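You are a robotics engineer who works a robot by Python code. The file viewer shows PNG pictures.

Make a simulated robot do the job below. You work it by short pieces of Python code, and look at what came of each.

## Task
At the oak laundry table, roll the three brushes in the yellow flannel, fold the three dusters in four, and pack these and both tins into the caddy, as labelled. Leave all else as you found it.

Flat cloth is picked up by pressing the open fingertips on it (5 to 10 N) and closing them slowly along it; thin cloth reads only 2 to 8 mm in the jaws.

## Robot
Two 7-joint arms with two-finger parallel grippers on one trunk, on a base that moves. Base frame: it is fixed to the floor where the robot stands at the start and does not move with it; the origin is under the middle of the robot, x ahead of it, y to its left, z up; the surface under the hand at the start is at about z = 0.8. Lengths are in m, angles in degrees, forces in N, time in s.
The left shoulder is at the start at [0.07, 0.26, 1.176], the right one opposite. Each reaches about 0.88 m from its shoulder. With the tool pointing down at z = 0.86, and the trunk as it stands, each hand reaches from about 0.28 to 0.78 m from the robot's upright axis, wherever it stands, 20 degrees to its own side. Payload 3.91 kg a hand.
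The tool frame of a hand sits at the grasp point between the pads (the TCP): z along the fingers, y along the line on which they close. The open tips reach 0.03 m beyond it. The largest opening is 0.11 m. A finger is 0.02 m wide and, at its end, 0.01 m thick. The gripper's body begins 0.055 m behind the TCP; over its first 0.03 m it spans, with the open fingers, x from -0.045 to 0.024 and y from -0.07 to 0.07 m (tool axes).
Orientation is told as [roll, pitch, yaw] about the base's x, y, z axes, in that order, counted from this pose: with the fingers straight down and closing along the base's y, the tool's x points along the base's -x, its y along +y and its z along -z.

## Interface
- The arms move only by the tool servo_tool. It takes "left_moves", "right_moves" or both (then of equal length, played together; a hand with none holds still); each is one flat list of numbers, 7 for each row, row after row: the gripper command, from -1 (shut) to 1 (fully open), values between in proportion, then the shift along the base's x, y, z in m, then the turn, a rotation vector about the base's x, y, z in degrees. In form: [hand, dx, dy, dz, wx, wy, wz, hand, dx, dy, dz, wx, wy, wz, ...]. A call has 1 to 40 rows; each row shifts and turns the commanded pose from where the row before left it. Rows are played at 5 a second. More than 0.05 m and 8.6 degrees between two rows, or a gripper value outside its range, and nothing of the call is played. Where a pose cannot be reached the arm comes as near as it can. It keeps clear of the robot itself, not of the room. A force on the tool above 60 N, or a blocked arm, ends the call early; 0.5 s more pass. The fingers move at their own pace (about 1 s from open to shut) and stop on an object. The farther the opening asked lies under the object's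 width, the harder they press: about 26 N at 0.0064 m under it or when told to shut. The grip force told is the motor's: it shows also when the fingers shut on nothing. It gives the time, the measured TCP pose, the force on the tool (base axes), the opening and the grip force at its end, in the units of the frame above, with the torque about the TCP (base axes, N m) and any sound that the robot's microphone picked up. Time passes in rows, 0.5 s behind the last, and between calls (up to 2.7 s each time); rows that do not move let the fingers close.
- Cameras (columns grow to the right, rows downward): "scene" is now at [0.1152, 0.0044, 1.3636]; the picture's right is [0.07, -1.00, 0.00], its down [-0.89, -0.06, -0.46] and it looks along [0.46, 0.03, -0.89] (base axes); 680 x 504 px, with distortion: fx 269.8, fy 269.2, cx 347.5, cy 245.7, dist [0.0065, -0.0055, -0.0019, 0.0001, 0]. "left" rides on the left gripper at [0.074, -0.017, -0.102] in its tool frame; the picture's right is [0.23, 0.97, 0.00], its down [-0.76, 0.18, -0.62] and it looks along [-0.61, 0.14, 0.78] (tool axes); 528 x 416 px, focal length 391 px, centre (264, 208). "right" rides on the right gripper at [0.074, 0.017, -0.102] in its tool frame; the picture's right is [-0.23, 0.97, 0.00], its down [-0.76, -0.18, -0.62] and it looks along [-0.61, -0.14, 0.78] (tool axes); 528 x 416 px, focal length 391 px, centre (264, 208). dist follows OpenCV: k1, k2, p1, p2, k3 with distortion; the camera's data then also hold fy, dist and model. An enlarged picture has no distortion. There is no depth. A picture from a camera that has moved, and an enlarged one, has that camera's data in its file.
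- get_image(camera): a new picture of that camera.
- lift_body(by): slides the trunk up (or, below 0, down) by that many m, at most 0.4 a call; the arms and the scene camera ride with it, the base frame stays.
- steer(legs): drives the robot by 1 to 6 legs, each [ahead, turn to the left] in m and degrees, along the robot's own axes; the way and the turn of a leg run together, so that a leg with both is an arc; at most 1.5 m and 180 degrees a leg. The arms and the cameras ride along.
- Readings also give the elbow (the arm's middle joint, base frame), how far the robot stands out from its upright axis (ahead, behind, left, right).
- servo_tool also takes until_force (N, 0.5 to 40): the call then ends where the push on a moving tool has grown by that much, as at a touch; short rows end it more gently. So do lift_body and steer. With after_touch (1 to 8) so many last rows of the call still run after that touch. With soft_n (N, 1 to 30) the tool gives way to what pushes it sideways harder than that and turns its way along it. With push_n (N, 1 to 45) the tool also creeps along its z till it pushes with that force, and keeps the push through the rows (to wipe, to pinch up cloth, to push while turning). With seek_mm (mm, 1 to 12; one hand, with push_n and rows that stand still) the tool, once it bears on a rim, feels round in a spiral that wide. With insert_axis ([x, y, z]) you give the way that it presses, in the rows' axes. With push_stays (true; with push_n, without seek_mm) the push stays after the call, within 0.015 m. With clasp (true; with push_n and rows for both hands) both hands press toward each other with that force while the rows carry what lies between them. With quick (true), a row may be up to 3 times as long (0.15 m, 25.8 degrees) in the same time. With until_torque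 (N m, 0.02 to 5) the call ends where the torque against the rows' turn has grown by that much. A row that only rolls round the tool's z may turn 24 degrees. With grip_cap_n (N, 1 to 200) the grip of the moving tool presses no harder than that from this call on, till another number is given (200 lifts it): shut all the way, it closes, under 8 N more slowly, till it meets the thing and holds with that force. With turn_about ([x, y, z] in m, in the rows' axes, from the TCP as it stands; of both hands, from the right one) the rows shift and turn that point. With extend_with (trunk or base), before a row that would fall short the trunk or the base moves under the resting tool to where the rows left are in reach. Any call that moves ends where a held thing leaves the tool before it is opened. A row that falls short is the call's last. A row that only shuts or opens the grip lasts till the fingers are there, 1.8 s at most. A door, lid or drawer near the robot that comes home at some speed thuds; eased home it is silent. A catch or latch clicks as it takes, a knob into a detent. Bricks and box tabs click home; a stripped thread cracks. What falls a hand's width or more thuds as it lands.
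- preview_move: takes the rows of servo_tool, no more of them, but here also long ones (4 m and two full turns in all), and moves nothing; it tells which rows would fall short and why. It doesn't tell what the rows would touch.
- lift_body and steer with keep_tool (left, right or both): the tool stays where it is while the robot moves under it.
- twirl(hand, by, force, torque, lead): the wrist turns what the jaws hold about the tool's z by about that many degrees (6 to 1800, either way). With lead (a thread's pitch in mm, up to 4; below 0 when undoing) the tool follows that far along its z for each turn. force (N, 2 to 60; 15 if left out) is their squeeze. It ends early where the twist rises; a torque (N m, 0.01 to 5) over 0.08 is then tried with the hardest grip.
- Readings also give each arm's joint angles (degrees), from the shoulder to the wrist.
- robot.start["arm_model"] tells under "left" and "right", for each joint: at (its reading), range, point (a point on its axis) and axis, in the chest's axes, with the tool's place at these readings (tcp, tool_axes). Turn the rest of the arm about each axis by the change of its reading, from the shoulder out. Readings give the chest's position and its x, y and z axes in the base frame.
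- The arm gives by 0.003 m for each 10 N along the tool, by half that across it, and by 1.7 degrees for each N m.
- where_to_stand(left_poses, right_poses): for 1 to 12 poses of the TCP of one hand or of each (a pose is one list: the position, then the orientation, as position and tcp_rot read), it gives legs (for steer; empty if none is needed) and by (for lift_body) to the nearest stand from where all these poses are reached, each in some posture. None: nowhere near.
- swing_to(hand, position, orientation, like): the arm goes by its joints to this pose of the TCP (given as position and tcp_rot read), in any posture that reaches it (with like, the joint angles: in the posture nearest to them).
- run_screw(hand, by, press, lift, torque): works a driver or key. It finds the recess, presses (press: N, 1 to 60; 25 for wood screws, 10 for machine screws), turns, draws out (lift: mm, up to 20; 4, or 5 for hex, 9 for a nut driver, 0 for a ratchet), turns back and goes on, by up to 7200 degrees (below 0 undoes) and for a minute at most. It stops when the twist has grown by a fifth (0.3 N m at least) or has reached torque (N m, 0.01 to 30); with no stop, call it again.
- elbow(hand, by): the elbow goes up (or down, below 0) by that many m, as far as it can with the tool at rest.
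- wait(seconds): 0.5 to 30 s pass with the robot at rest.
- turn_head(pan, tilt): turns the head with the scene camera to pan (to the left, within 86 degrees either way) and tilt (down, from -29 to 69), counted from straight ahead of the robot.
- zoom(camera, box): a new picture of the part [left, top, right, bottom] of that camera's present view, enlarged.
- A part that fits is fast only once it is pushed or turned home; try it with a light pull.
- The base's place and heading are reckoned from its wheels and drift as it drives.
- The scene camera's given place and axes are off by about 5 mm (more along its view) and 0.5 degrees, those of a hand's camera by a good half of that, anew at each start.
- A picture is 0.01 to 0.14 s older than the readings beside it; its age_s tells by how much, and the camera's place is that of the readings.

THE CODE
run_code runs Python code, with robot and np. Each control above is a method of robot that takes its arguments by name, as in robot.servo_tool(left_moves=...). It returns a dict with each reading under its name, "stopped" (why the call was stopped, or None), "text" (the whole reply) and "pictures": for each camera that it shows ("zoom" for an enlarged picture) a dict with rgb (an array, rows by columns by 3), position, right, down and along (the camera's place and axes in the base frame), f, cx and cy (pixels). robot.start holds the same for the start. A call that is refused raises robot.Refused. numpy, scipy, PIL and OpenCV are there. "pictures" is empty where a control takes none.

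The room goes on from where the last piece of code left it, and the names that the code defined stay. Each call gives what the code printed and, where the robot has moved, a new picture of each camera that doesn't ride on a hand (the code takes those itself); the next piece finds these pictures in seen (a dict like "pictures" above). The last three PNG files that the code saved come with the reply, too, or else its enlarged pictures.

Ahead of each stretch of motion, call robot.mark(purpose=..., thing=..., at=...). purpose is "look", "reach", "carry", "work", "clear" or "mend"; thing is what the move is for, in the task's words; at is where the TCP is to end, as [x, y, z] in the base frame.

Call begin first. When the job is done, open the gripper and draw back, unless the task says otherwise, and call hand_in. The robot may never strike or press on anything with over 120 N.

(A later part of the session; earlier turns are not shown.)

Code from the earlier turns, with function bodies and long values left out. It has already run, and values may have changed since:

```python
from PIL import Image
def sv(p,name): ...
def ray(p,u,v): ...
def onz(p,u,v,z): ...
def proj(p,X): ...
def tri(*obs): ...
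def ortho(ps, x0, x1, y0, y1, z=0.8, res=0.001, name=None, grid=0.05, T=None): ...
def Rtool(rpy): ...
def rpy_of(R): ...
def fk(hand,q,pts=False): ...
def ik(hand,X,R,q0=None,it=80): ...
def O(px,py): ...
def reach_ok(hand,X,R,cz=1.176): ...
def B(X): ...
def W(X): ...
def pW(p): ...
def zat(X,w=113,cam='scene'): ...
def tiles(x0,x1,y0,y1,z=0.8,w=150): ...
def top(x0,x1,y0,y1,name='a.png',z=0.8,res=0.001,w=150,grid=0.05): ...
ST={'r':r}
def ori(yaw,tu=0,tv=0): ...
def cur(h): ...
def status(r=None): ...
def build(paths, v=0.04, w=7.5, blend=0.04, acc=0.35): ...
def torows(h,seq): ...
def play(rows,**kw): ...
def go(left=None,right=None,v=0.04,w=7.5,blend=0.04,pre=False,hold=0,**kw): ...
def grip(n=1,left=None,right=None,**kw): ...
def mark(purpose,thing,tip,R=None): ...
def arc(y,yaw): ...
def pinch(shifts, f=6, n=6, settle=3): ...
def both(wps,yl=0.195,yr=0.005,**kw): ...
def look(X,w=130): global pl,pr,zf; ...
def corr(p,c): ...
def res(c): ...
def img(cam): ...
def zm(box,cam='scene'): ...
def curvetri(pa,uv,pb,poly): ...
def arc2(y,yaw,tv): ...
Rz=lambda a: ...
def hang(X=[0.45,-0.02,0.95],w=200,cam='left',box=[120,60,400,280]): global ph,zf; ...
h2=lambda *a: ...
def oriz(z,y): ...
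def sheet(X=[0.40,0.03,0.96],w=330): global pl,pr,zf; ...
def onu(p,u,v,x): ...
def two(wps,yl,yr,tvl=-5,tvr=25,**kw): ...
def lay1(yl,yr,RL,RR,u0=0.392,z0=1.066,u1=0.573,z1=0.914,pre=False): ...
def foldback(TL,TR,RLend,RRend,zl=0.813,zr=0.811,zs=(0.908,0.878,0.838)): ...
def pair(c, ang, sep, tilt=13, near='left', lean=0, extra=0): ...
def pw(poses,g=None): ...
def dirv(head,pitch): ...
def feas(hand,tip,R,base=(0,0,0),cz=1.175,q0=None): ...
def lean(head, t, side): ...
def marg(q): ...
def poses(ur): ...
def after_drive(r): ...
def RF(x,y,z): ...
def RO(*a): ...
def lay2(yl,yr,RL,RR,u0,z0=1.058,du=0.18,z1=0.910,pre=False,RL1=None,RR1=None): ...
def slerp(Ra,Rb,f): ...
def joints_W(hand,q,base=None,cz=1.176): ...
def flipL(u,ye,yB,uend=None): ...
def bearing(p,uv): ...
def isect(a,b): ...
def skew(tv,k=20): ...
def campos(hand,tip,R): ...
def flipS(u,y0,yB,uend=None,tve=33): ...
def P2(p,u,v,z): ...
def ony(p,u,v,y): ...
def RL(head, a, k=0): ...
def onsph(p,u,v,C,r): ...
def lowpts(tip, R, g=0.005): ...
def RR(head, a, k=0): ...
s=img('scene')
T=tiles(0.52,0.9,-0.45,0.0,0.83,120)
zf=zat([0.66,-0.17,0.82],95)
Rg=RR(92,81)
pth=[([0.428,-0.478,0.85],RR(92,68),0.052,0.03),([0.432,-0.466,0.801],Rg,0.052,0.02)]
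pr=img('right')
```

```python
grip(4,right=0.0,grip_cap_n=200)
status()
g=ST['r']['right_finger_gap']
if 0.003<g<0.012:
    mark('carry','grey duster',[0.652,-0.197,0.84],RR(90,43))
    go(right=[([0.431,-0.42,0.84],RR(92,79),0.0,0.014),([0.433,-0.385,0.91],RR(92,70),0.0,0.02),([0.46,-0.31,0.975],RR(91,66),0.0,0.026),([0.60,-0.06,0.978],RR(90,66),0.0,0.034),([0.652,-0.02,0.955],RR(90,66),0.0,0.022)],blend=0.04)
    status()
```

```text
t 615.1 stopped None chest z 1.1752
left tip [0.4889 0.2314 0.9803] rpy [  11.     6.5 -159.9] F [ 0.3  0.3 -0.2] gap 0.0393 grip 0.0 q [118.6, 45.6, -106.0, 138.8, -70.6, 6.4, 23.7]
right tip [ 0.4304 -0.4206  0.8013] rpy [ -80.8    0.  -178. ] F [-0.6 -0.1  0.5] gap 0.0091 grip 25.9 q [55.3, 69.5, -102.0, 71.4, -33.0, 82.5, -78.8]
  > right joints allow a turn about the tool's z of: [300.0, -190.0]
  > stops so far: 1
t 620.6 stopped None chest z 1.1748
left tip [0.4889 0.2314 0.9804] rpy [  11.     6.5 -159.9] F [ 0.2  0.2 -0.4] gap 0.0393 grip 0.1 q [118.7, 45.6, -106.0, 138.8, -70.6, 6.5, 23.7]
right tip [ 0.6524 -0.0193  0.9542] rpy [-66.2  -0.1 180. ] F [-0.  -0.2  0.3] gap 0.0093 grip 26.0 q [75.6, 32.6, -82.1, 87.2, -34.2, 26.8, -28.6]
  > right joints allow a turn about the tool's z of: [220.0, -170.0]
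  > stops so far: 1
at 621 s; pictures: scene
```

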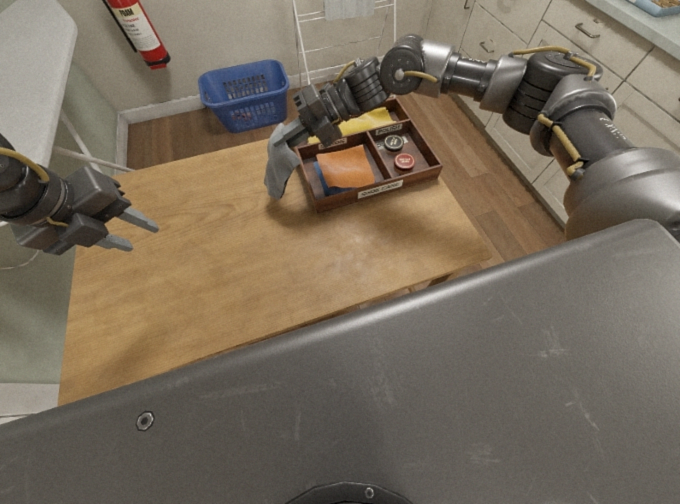

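```python
X,_=cur('right');zf=zat(X-[0,0.02,0.07],120);Image.fromarray(zf['rgb']).resize((1360,1014),Image.LANCZOS).save('a.png')
pr=img('right');Image.fromarray(pr['rgb']).resize((1056,832),Image.LANCZOS).save('b.png')
pl=img('left');print(proj(pl,X));Image.fromarray(pl['rgb']).save('c.png')
```

```text
[[768.6406  71.8209]]
at 621 s; pictures: a.png, b.png, c.png
```

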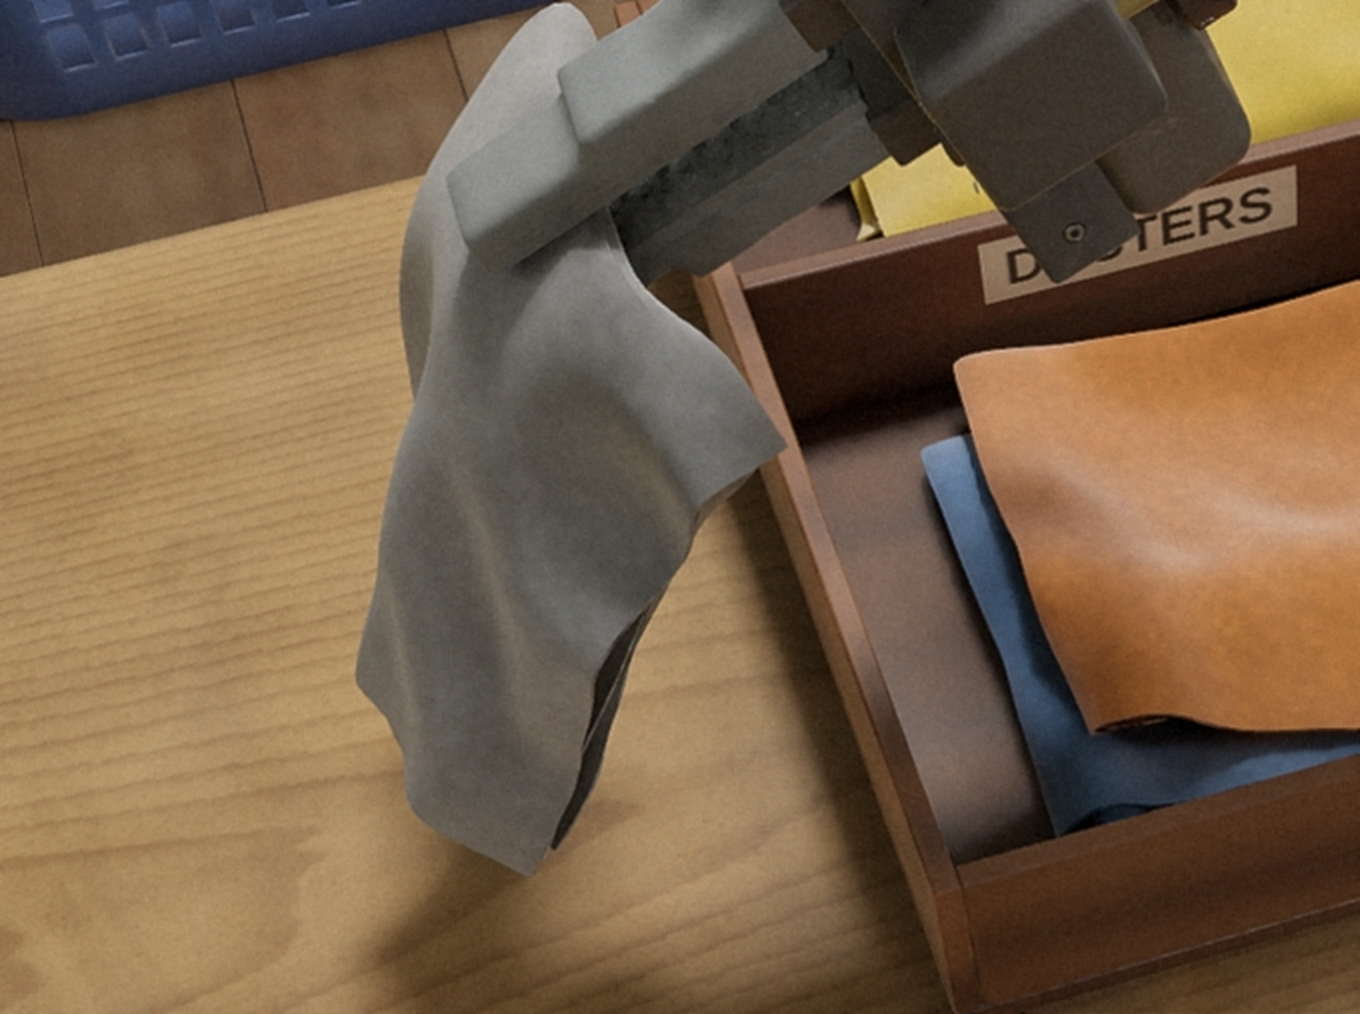

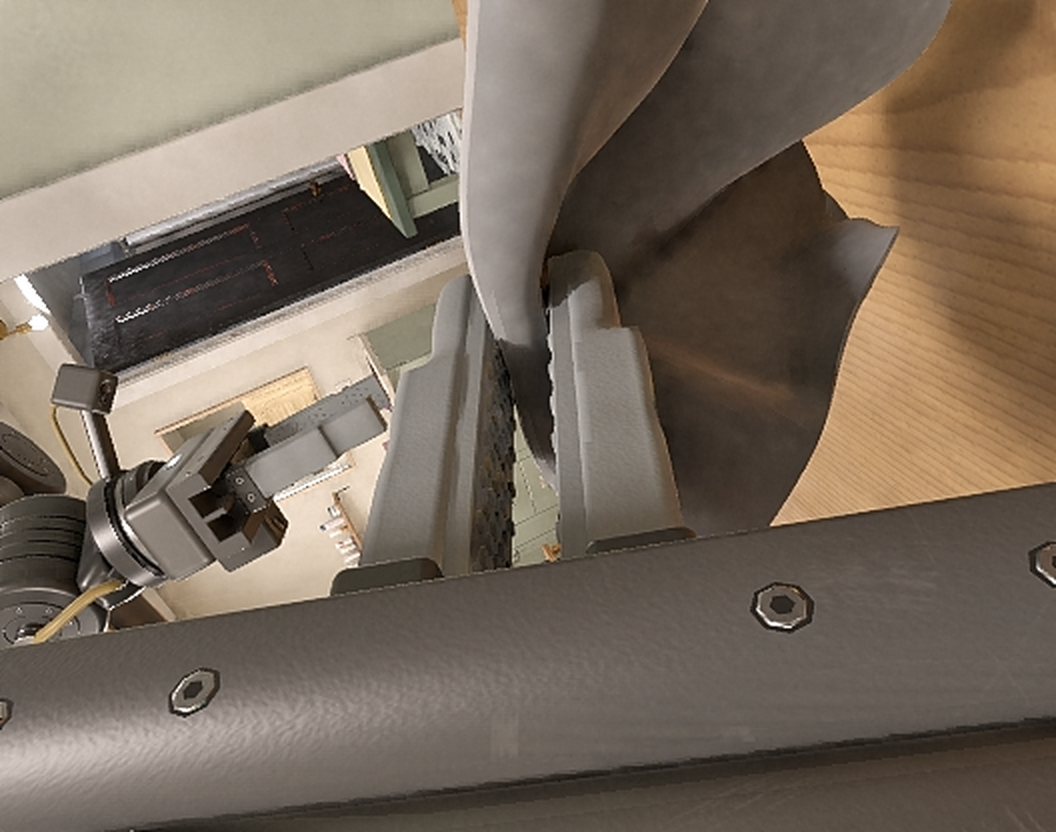

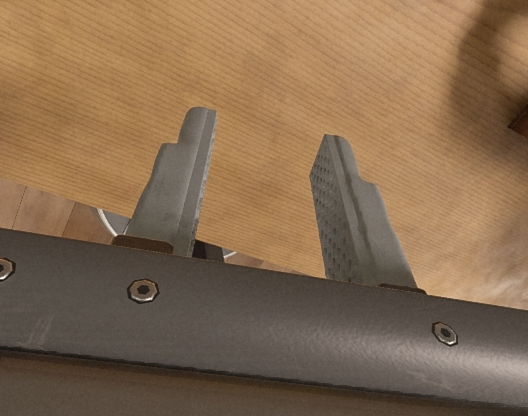

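```python
go(right=[([0.654,-0.045,0.926],RR(90,66),0.0,0.014),([0.655,-0.095,0.898],RR(90,61),0.0,0.014),([0.656,-0.135,0.879],RR(90,54),0.0,0.014)],blend=0.012,w=6)
status()
X,_=cur('right');zf=zat([0.655,-0.12,0.85],120);Image.fromarray(zf['rgb']).resize((1360,1014),Image.LANCZOS).save('a.png')
pr=img('right');Image.fromarray(pr['rgb']).resize((1056,832),Image.LANCZOS).save('b.png')
```

```text
t 623.6 stopped None chest z 1.1748
left tip [0.4889 0.2317 0.9803] rpy [  11.     6.5 -159.9] F [ 0.2  0.2 -0.4] gap 0.0393 grip 0.1 q [118.7, 45.6, -106.0, 138.8, -70.6, 6.5, 23.7]
right tip [ 0.6559 -0.1348  0.8796] rpy [-54.1   0.  179.8] F [0.3 0.2 0.2] gap 0.0095 grip 26.2 q [77.9, 39.7, -90.4, 82.6, -41.6, 30.9, -39.6]
  > right joints allow a turn about the tool's z of: [230.0, -160.0]
  > stops so far: 1
at 624 s; pictures: scene, a.png, b.png
```

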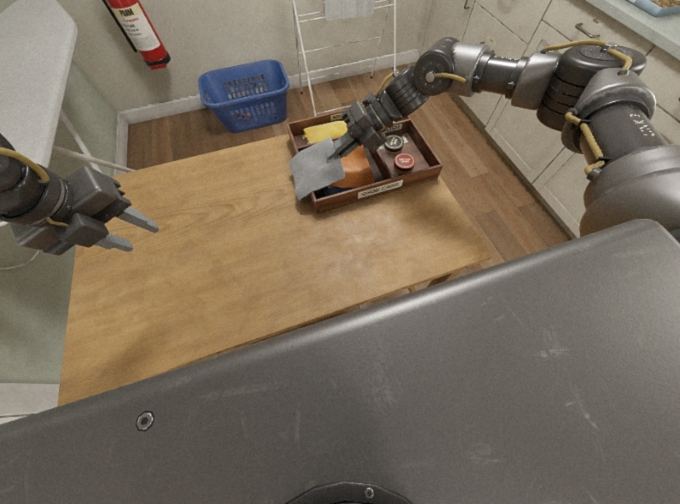

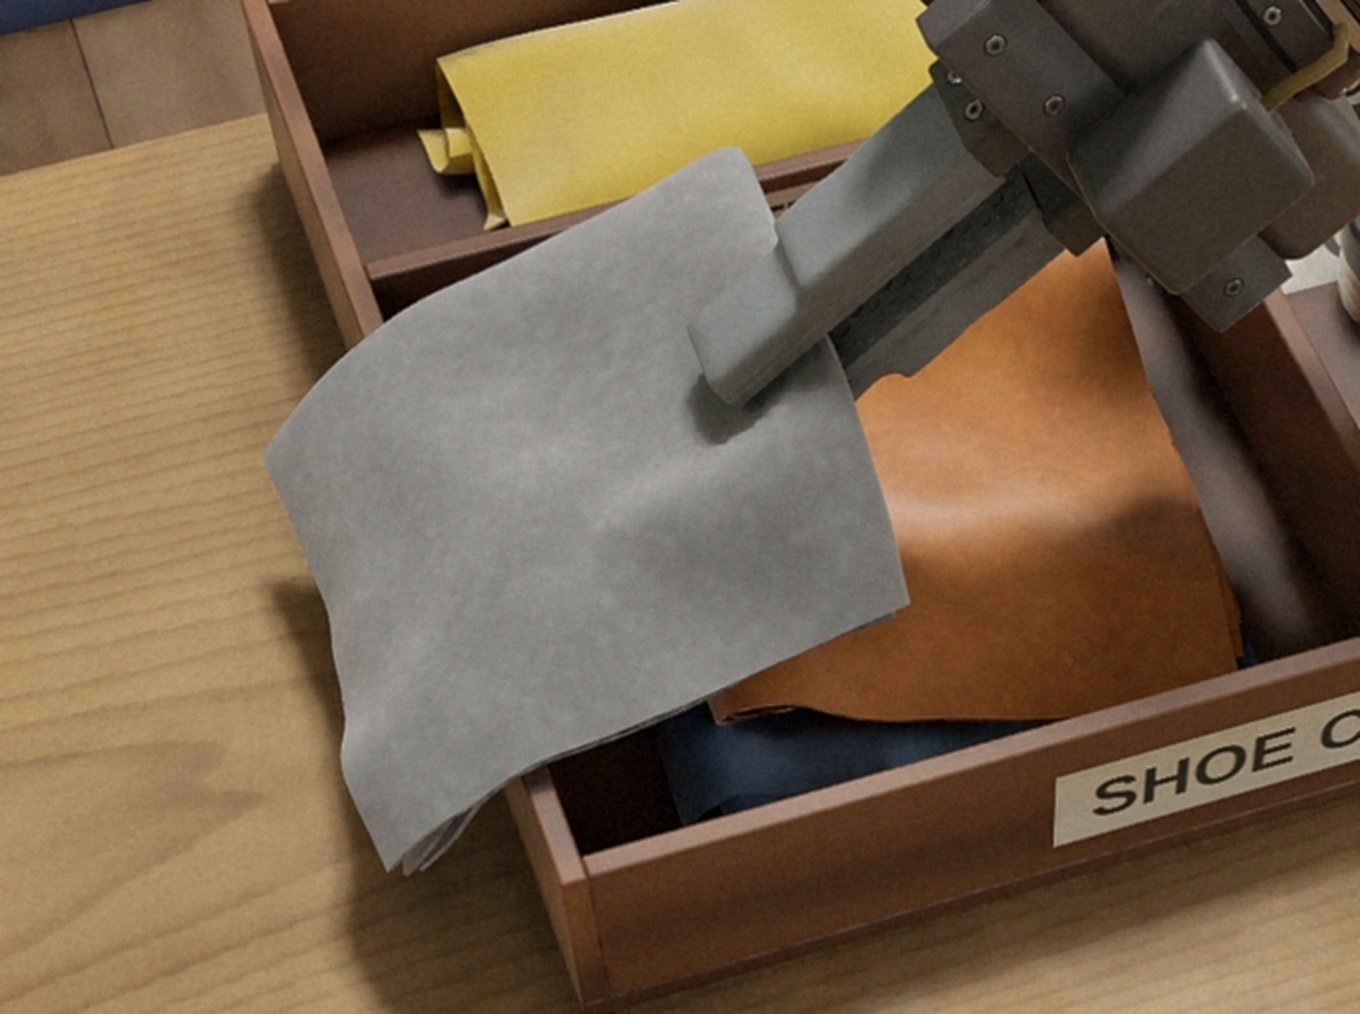

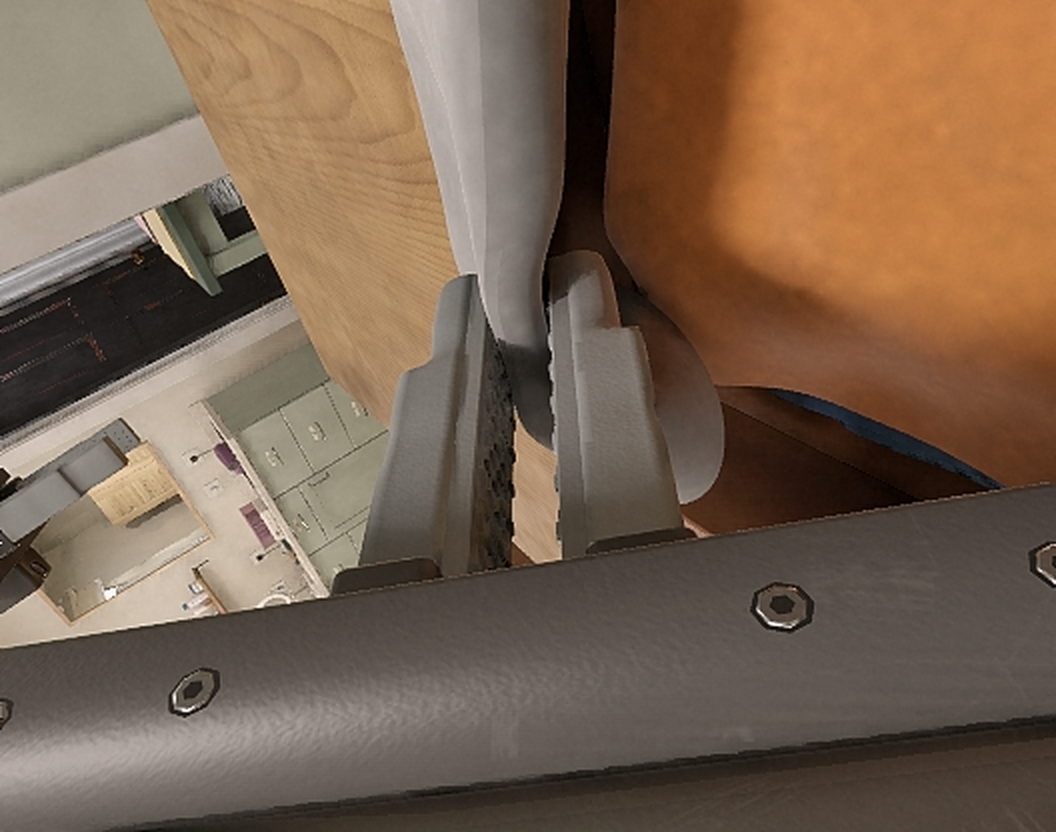

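```python
go(right=[([0.655,-0.172,0.865],RR(90,48),0.0,0.012),([0.654,-0.197,0.851],RR(90,45),0.0,0.010),([0.654,-0.203,0.842],RR(90,44),0.0,0.007)],blend=0.008,w=6)
status()
X,_=cur('right');zf=zat([0.655,-0.16,0.84],110);Image.fromarray(zf['rgb']).resize((1360,1014),Image.LANCZOS).save('a.png')
pr=img('right');Image.fromarray(pr['rgb']).resize((1056,832),Image.LANCZOS).save('b.png')
```

```text
t 626.2 stopped None chest z 1.1755
left tip [0.4889 0.2316 0.9803] rpy [  11.     6.5 -159.9] F [ 0.3  0.3 -0.3] gap 0.0393 grip 0.1 q [118.6, 45.6, -106.0, 138.8, -70.6, 6.3, 23.7]
right tip [ 0.6545 -0.203   0.842 ] rpy [ -44.    -0.1 -179.8] F [0.1 0.3 0.5] gap 0.0097 grip 25.8 q [82.1, 41.6, -98.8, 79.4, -46.0, 30.9, -45.4]
  > right joints allow a turn about the tool's z of: [230.0, -150.0]
  > stops so far: 1
at 626 s; pictures: scene, a.png, b.png
```

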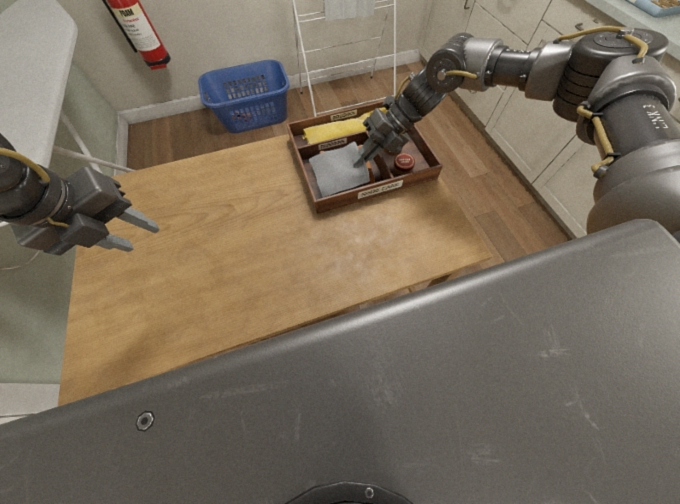

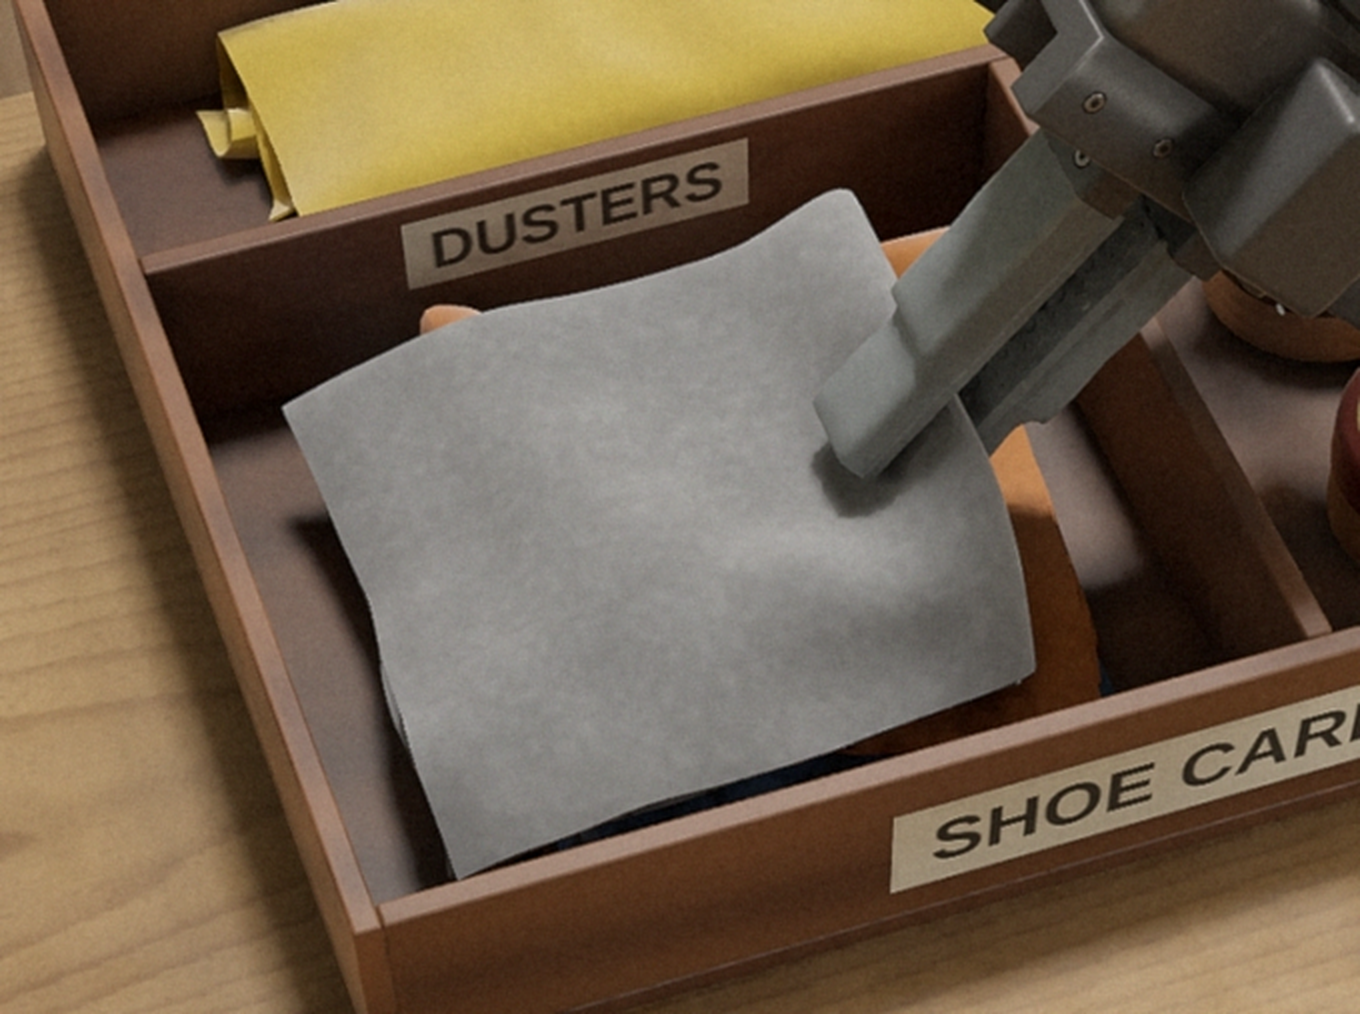

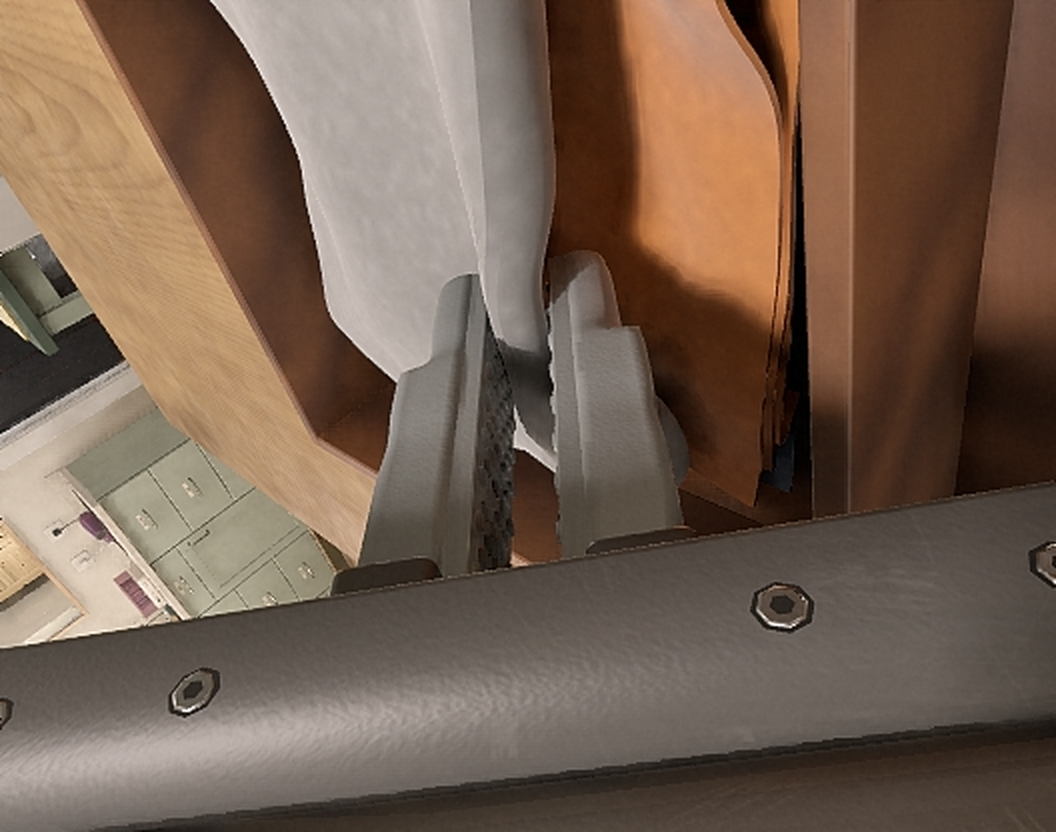

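```python
Re=RR(90,44);X0=np.array([0.654,-0.206,0.837])
go(right=[(X0,Re,0.0,0.005)])
mark('clear','grey duster',[0.62,-0.27,0.93],RR(90,35))
grip(1,right=0.021)
go(right=[(X0-0.036*Re[:,2]+[0,-0.003,-0.001],Re,0.021,0.008),([0.645,-0.275,0.925],RR(90,38),0.035,0.022)],blend=0.01)
status()
zf=zat([0.655,-0.16,0.84],110);Image.fromarray(zf['rgb']).resize((1360,1014),Image.LANCZOS).save('a.png')
pr=img('right');Image.fromarray(pr['rgb']).resize((1056,832),Image.LANCZOS).save('b.png')
```

```text
t 631.1 stopped None chest z 1.1755
left tip [0.4888 0.2315 0.9803] rpy [  11.     6.5 -159.9] F [ 0.3  0.3 -0.3] gap 0.0393 grip 0.1 q [118.6, 45.6, -106.0, 138.8, -70.6, 6.3, 23.7]
right tip [ 0.6452 -0.2749  0.9248] rpy [ -38.     0.3 -179.7] F [0.2 0.2 0.3] gap 0.0336 grip 0.1 q [94.7, 48.2, -100.4, 83.3, -58.6, 34.0, -47.4]
  > right joints allow a turn about the tool's z of: [230.0, -140.0]
  > stops so far: 1
at 631 s; pictures: scene, a.png, b.png
```

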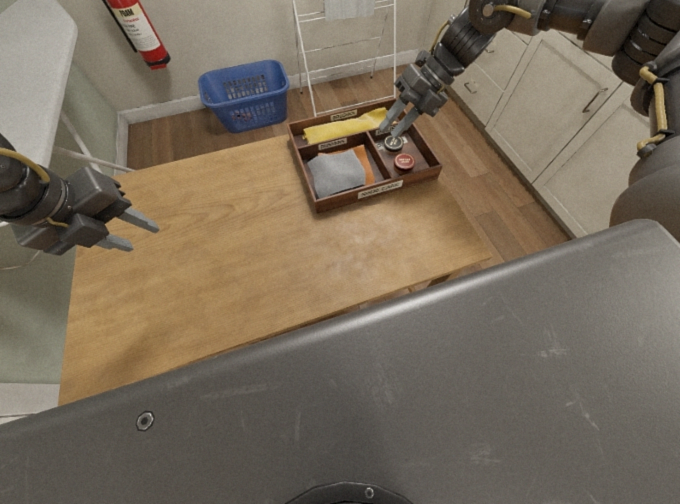

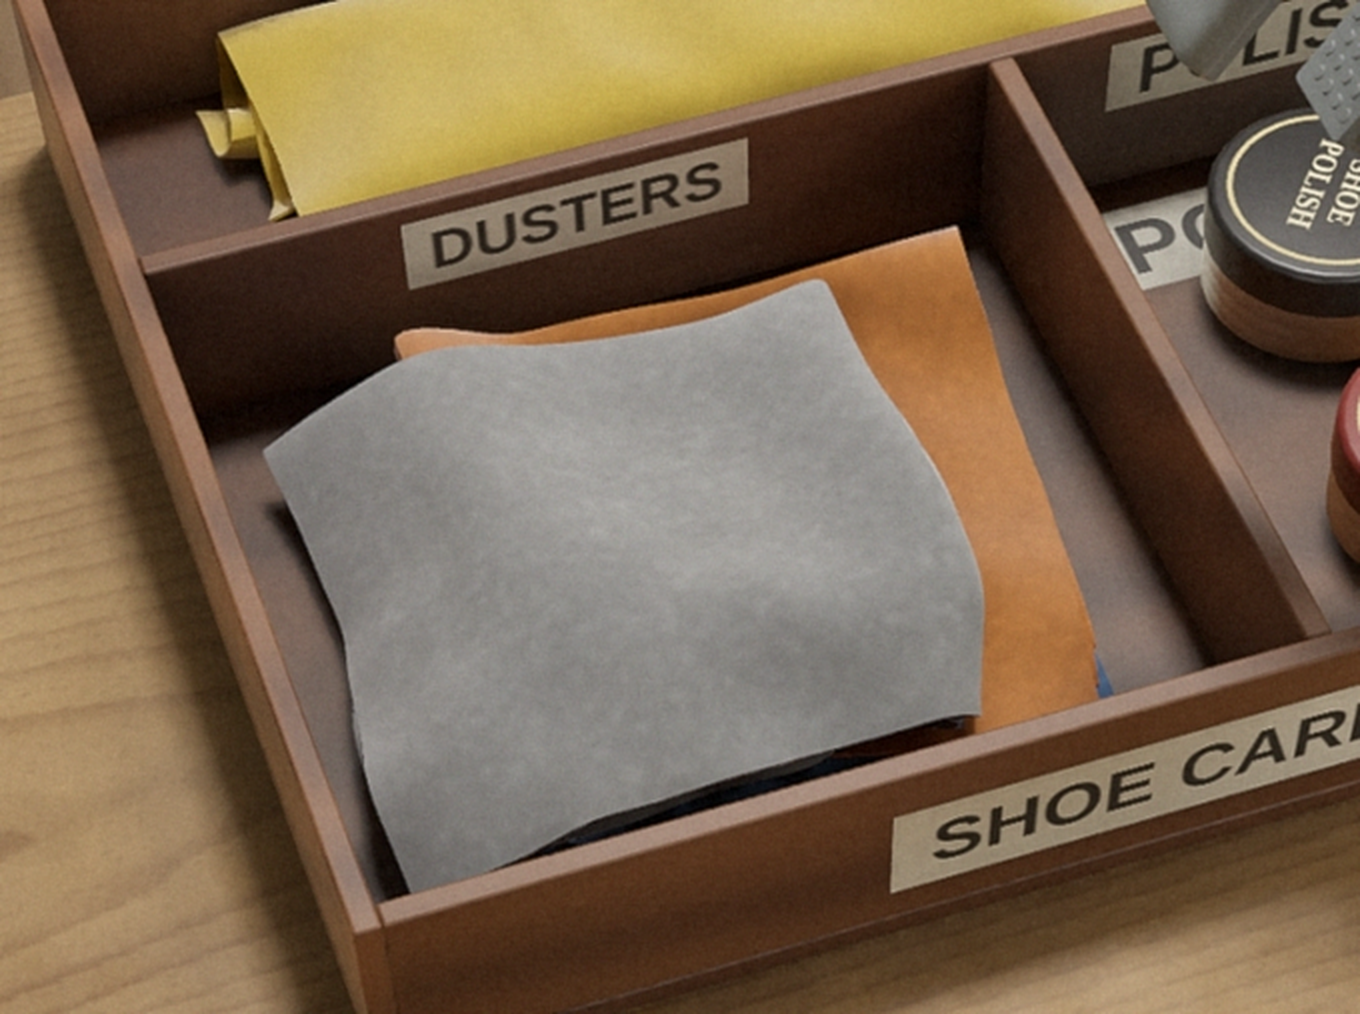

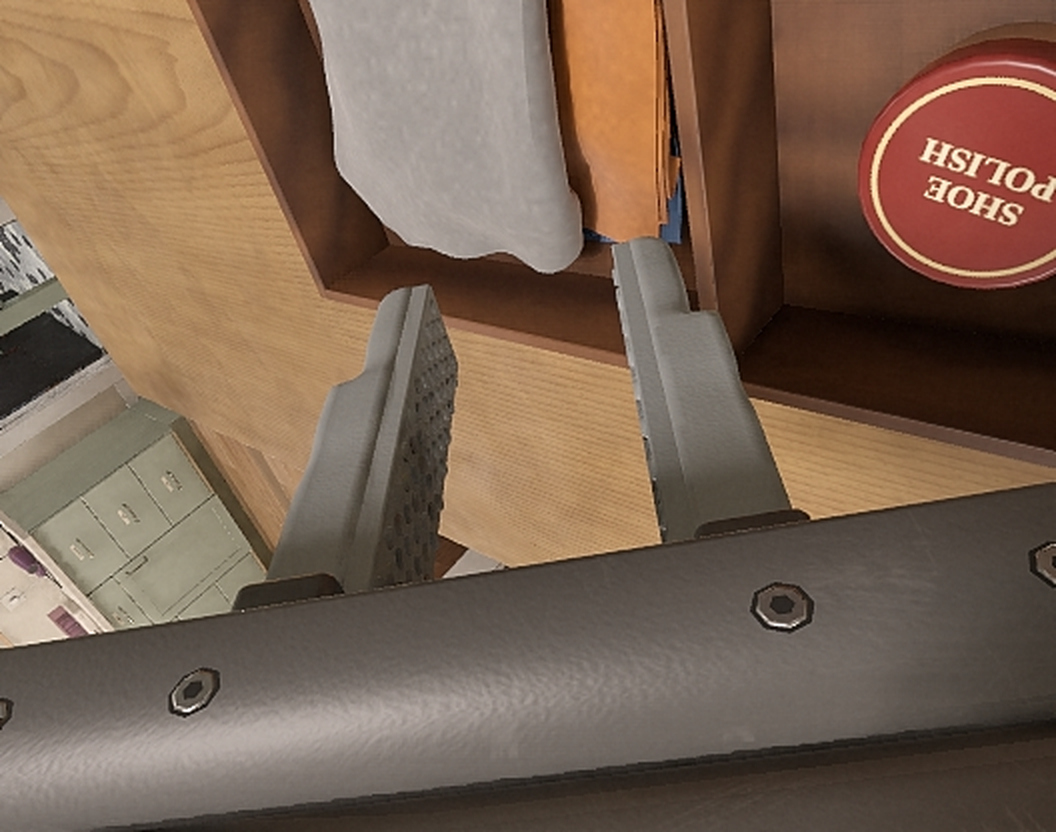

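```python
print('grey near-right corner',tri((zf,980/2,712/2),(pr,556/2,272/2)))
poly=np.array([(825,282),(860,350),(905,425),(950,490),(975,550),(985,600),(980,712)])/2
for uv in((546,5),(553,80),(563,160)):print(uv,curvetri(pr,np.array(uv)/2,zf,poly))
mark('clear','caddy',[0.46,-0.33,1.0],RR(90,20))
go(right=[([0.56,-0.31,0.975],RR(90,28),0.08),([0.46,-0.33,1.0],RR(90,20),0.108)],left=[(None,None,0.08),(None,None,0.108)])
status()
zf=zat([0.70,-0.23,0.83],190);Image.fromarray(zf['rgb']).resize((1360,1014),Image.LANCZOS).save('a.png')
T=tiles(0.52,0.9,-0.45,0.0,0.83,110)
ortho(T,0.52,0.90,-0.45,0.0,z=0.835,res=0.0004,name='b.png',grid=0)
s=img('scene');Image.fromarray(s['rgb']).resize((1360,1008),Image.LANCZOS).save('c.png')
```

```text
grey near-right corner (array([ 0.5869, -0.202 ,  0.8358]), [0.0001, 0.0001])
(546, 5) (array([ 0.6719, -0.2158,  0.831 ]), np.float64(0.0002))
(553, 80) (array([ 0.6527, -0.2164,  0.8347]), np.float64(0.0001))
(563, 160) (array([ 0.6294, -0.2159,  0.8369]), np.float64(0.0002))
t 633.2 stopped None chest z 1.1758
left tip [0.4891 0.2316 0.98  ] rpy [  11.     6.3 -159.9] F [ 0.1  0.3 -0.2] gap 0.1075 grip 0.2 q [118.5, 45.6, -106.0, 138.6, -70.6, 6.4, 23.5]
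right tip [ 0.4603 -0.3296  0.9998] rpy [-19.9  -0.3 180. ] F [0.2 0.2 0.9] gap 0.1083 grip 0.0 q [119.0, 66.8, -103.8, 128.6, -74.4, 26.2, -23.5]
  > left joints allow a turn about the tool's z of: [190.0, -150.0]
  > right joints allow a turn about the tool's z of: [190.0, -140.0]
  > stops so far: 1
at 633 s; pictures: scene, a.png, b.png, c.png
```

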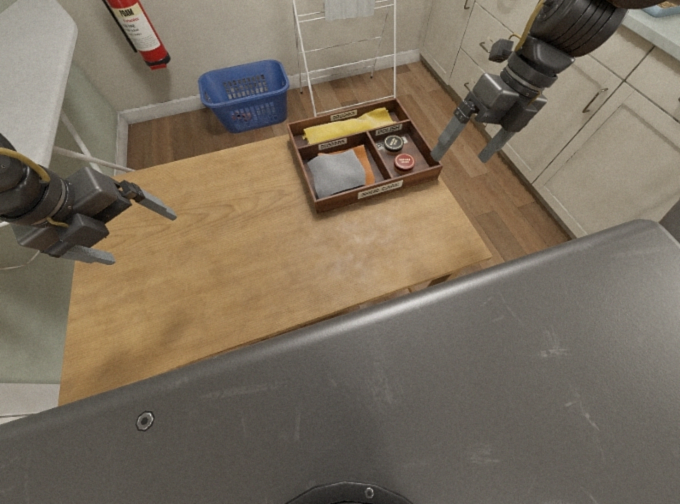

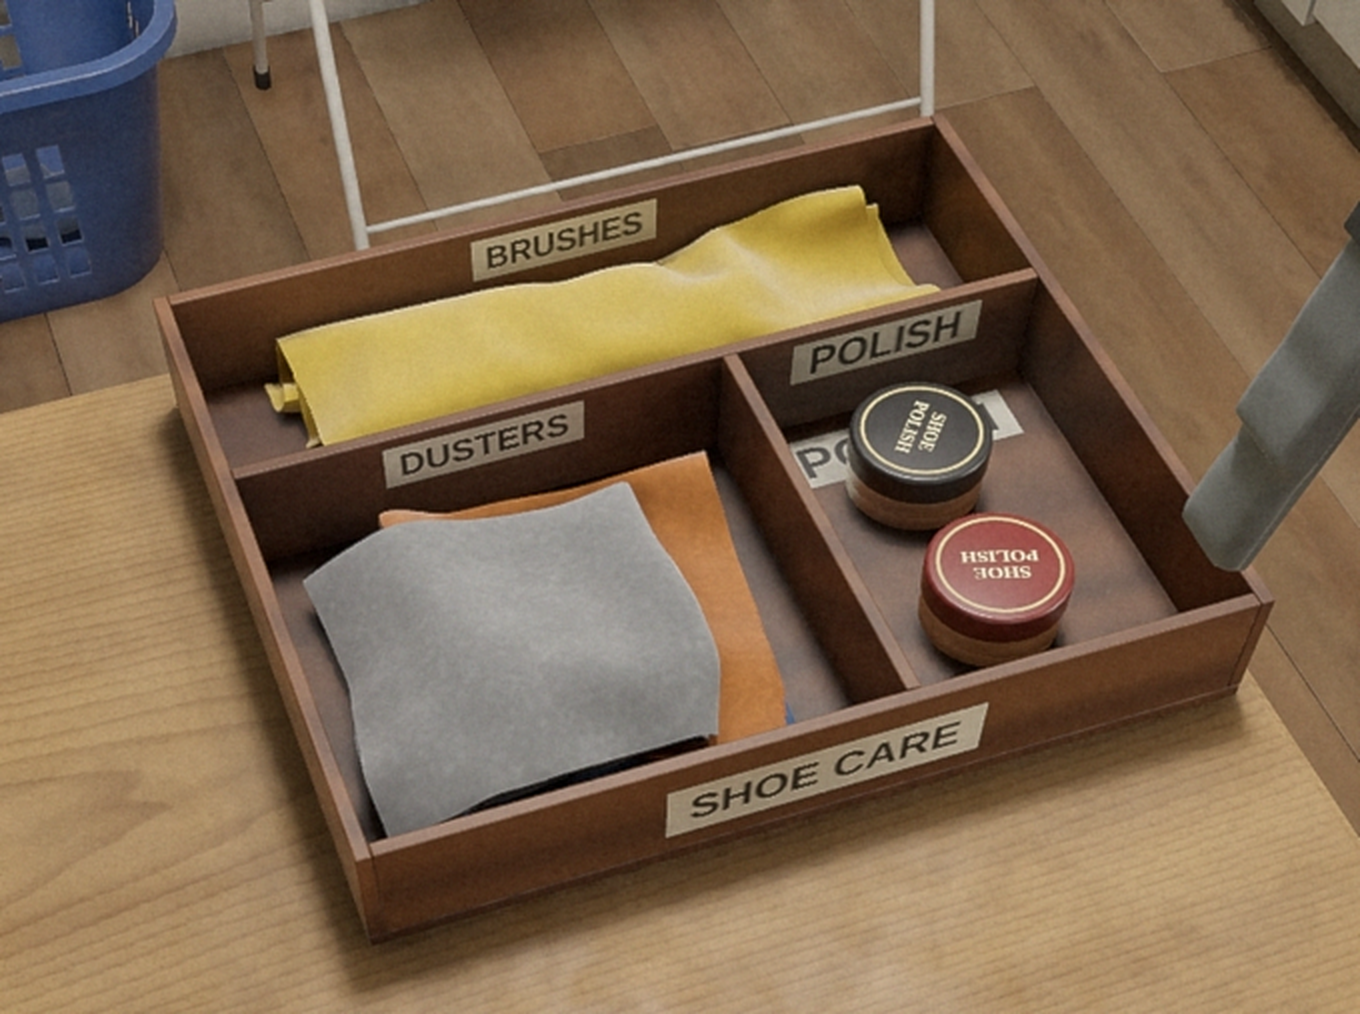

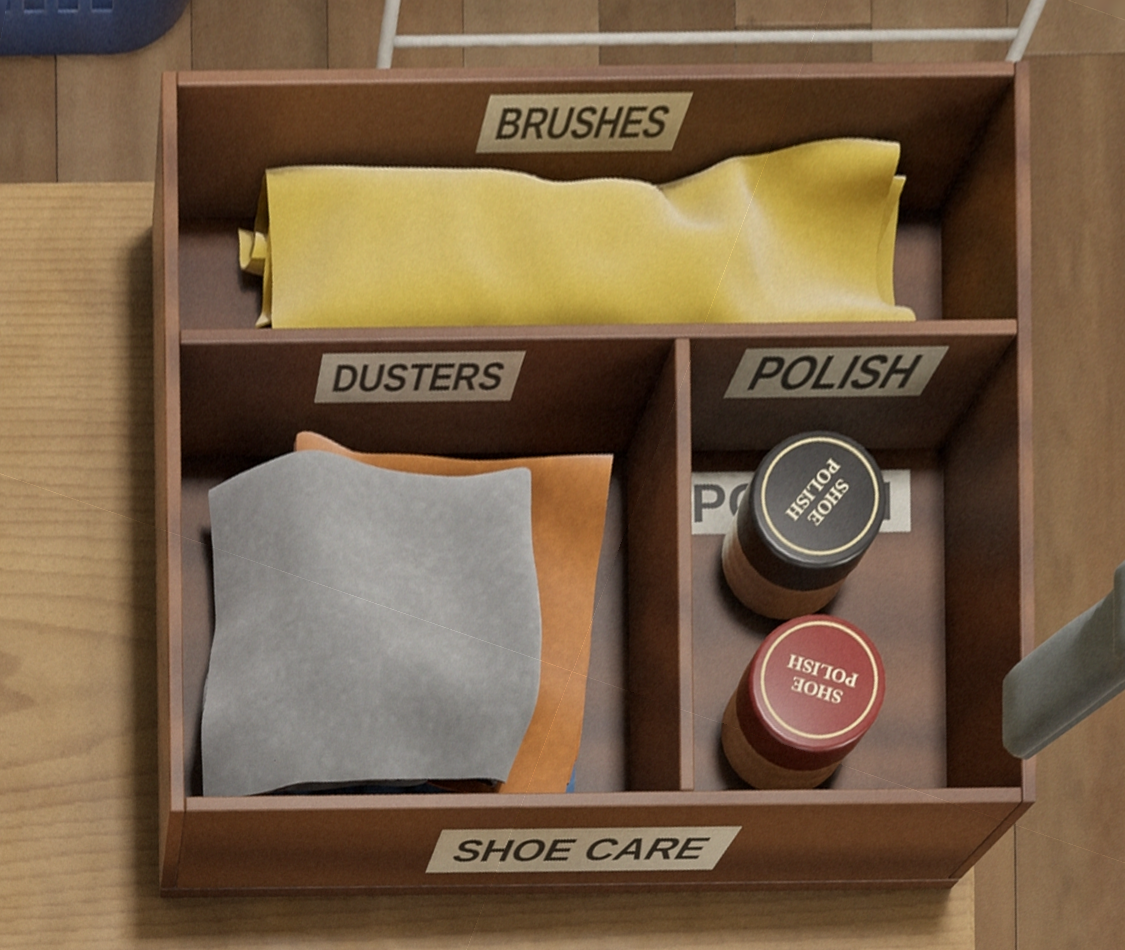

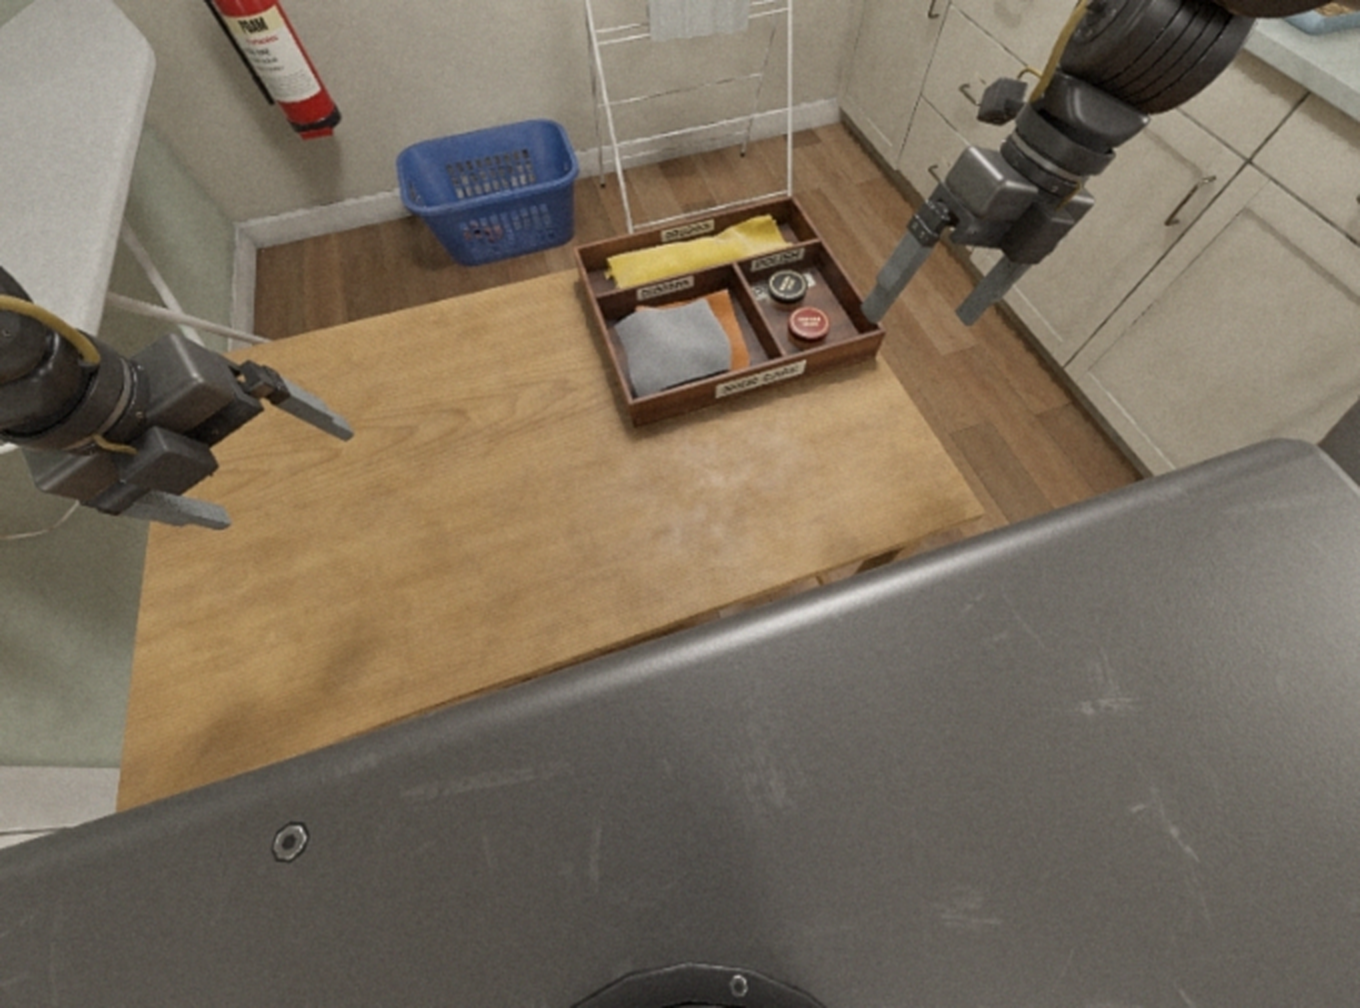

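Request:
hand_in()

```text
Handed in.
```

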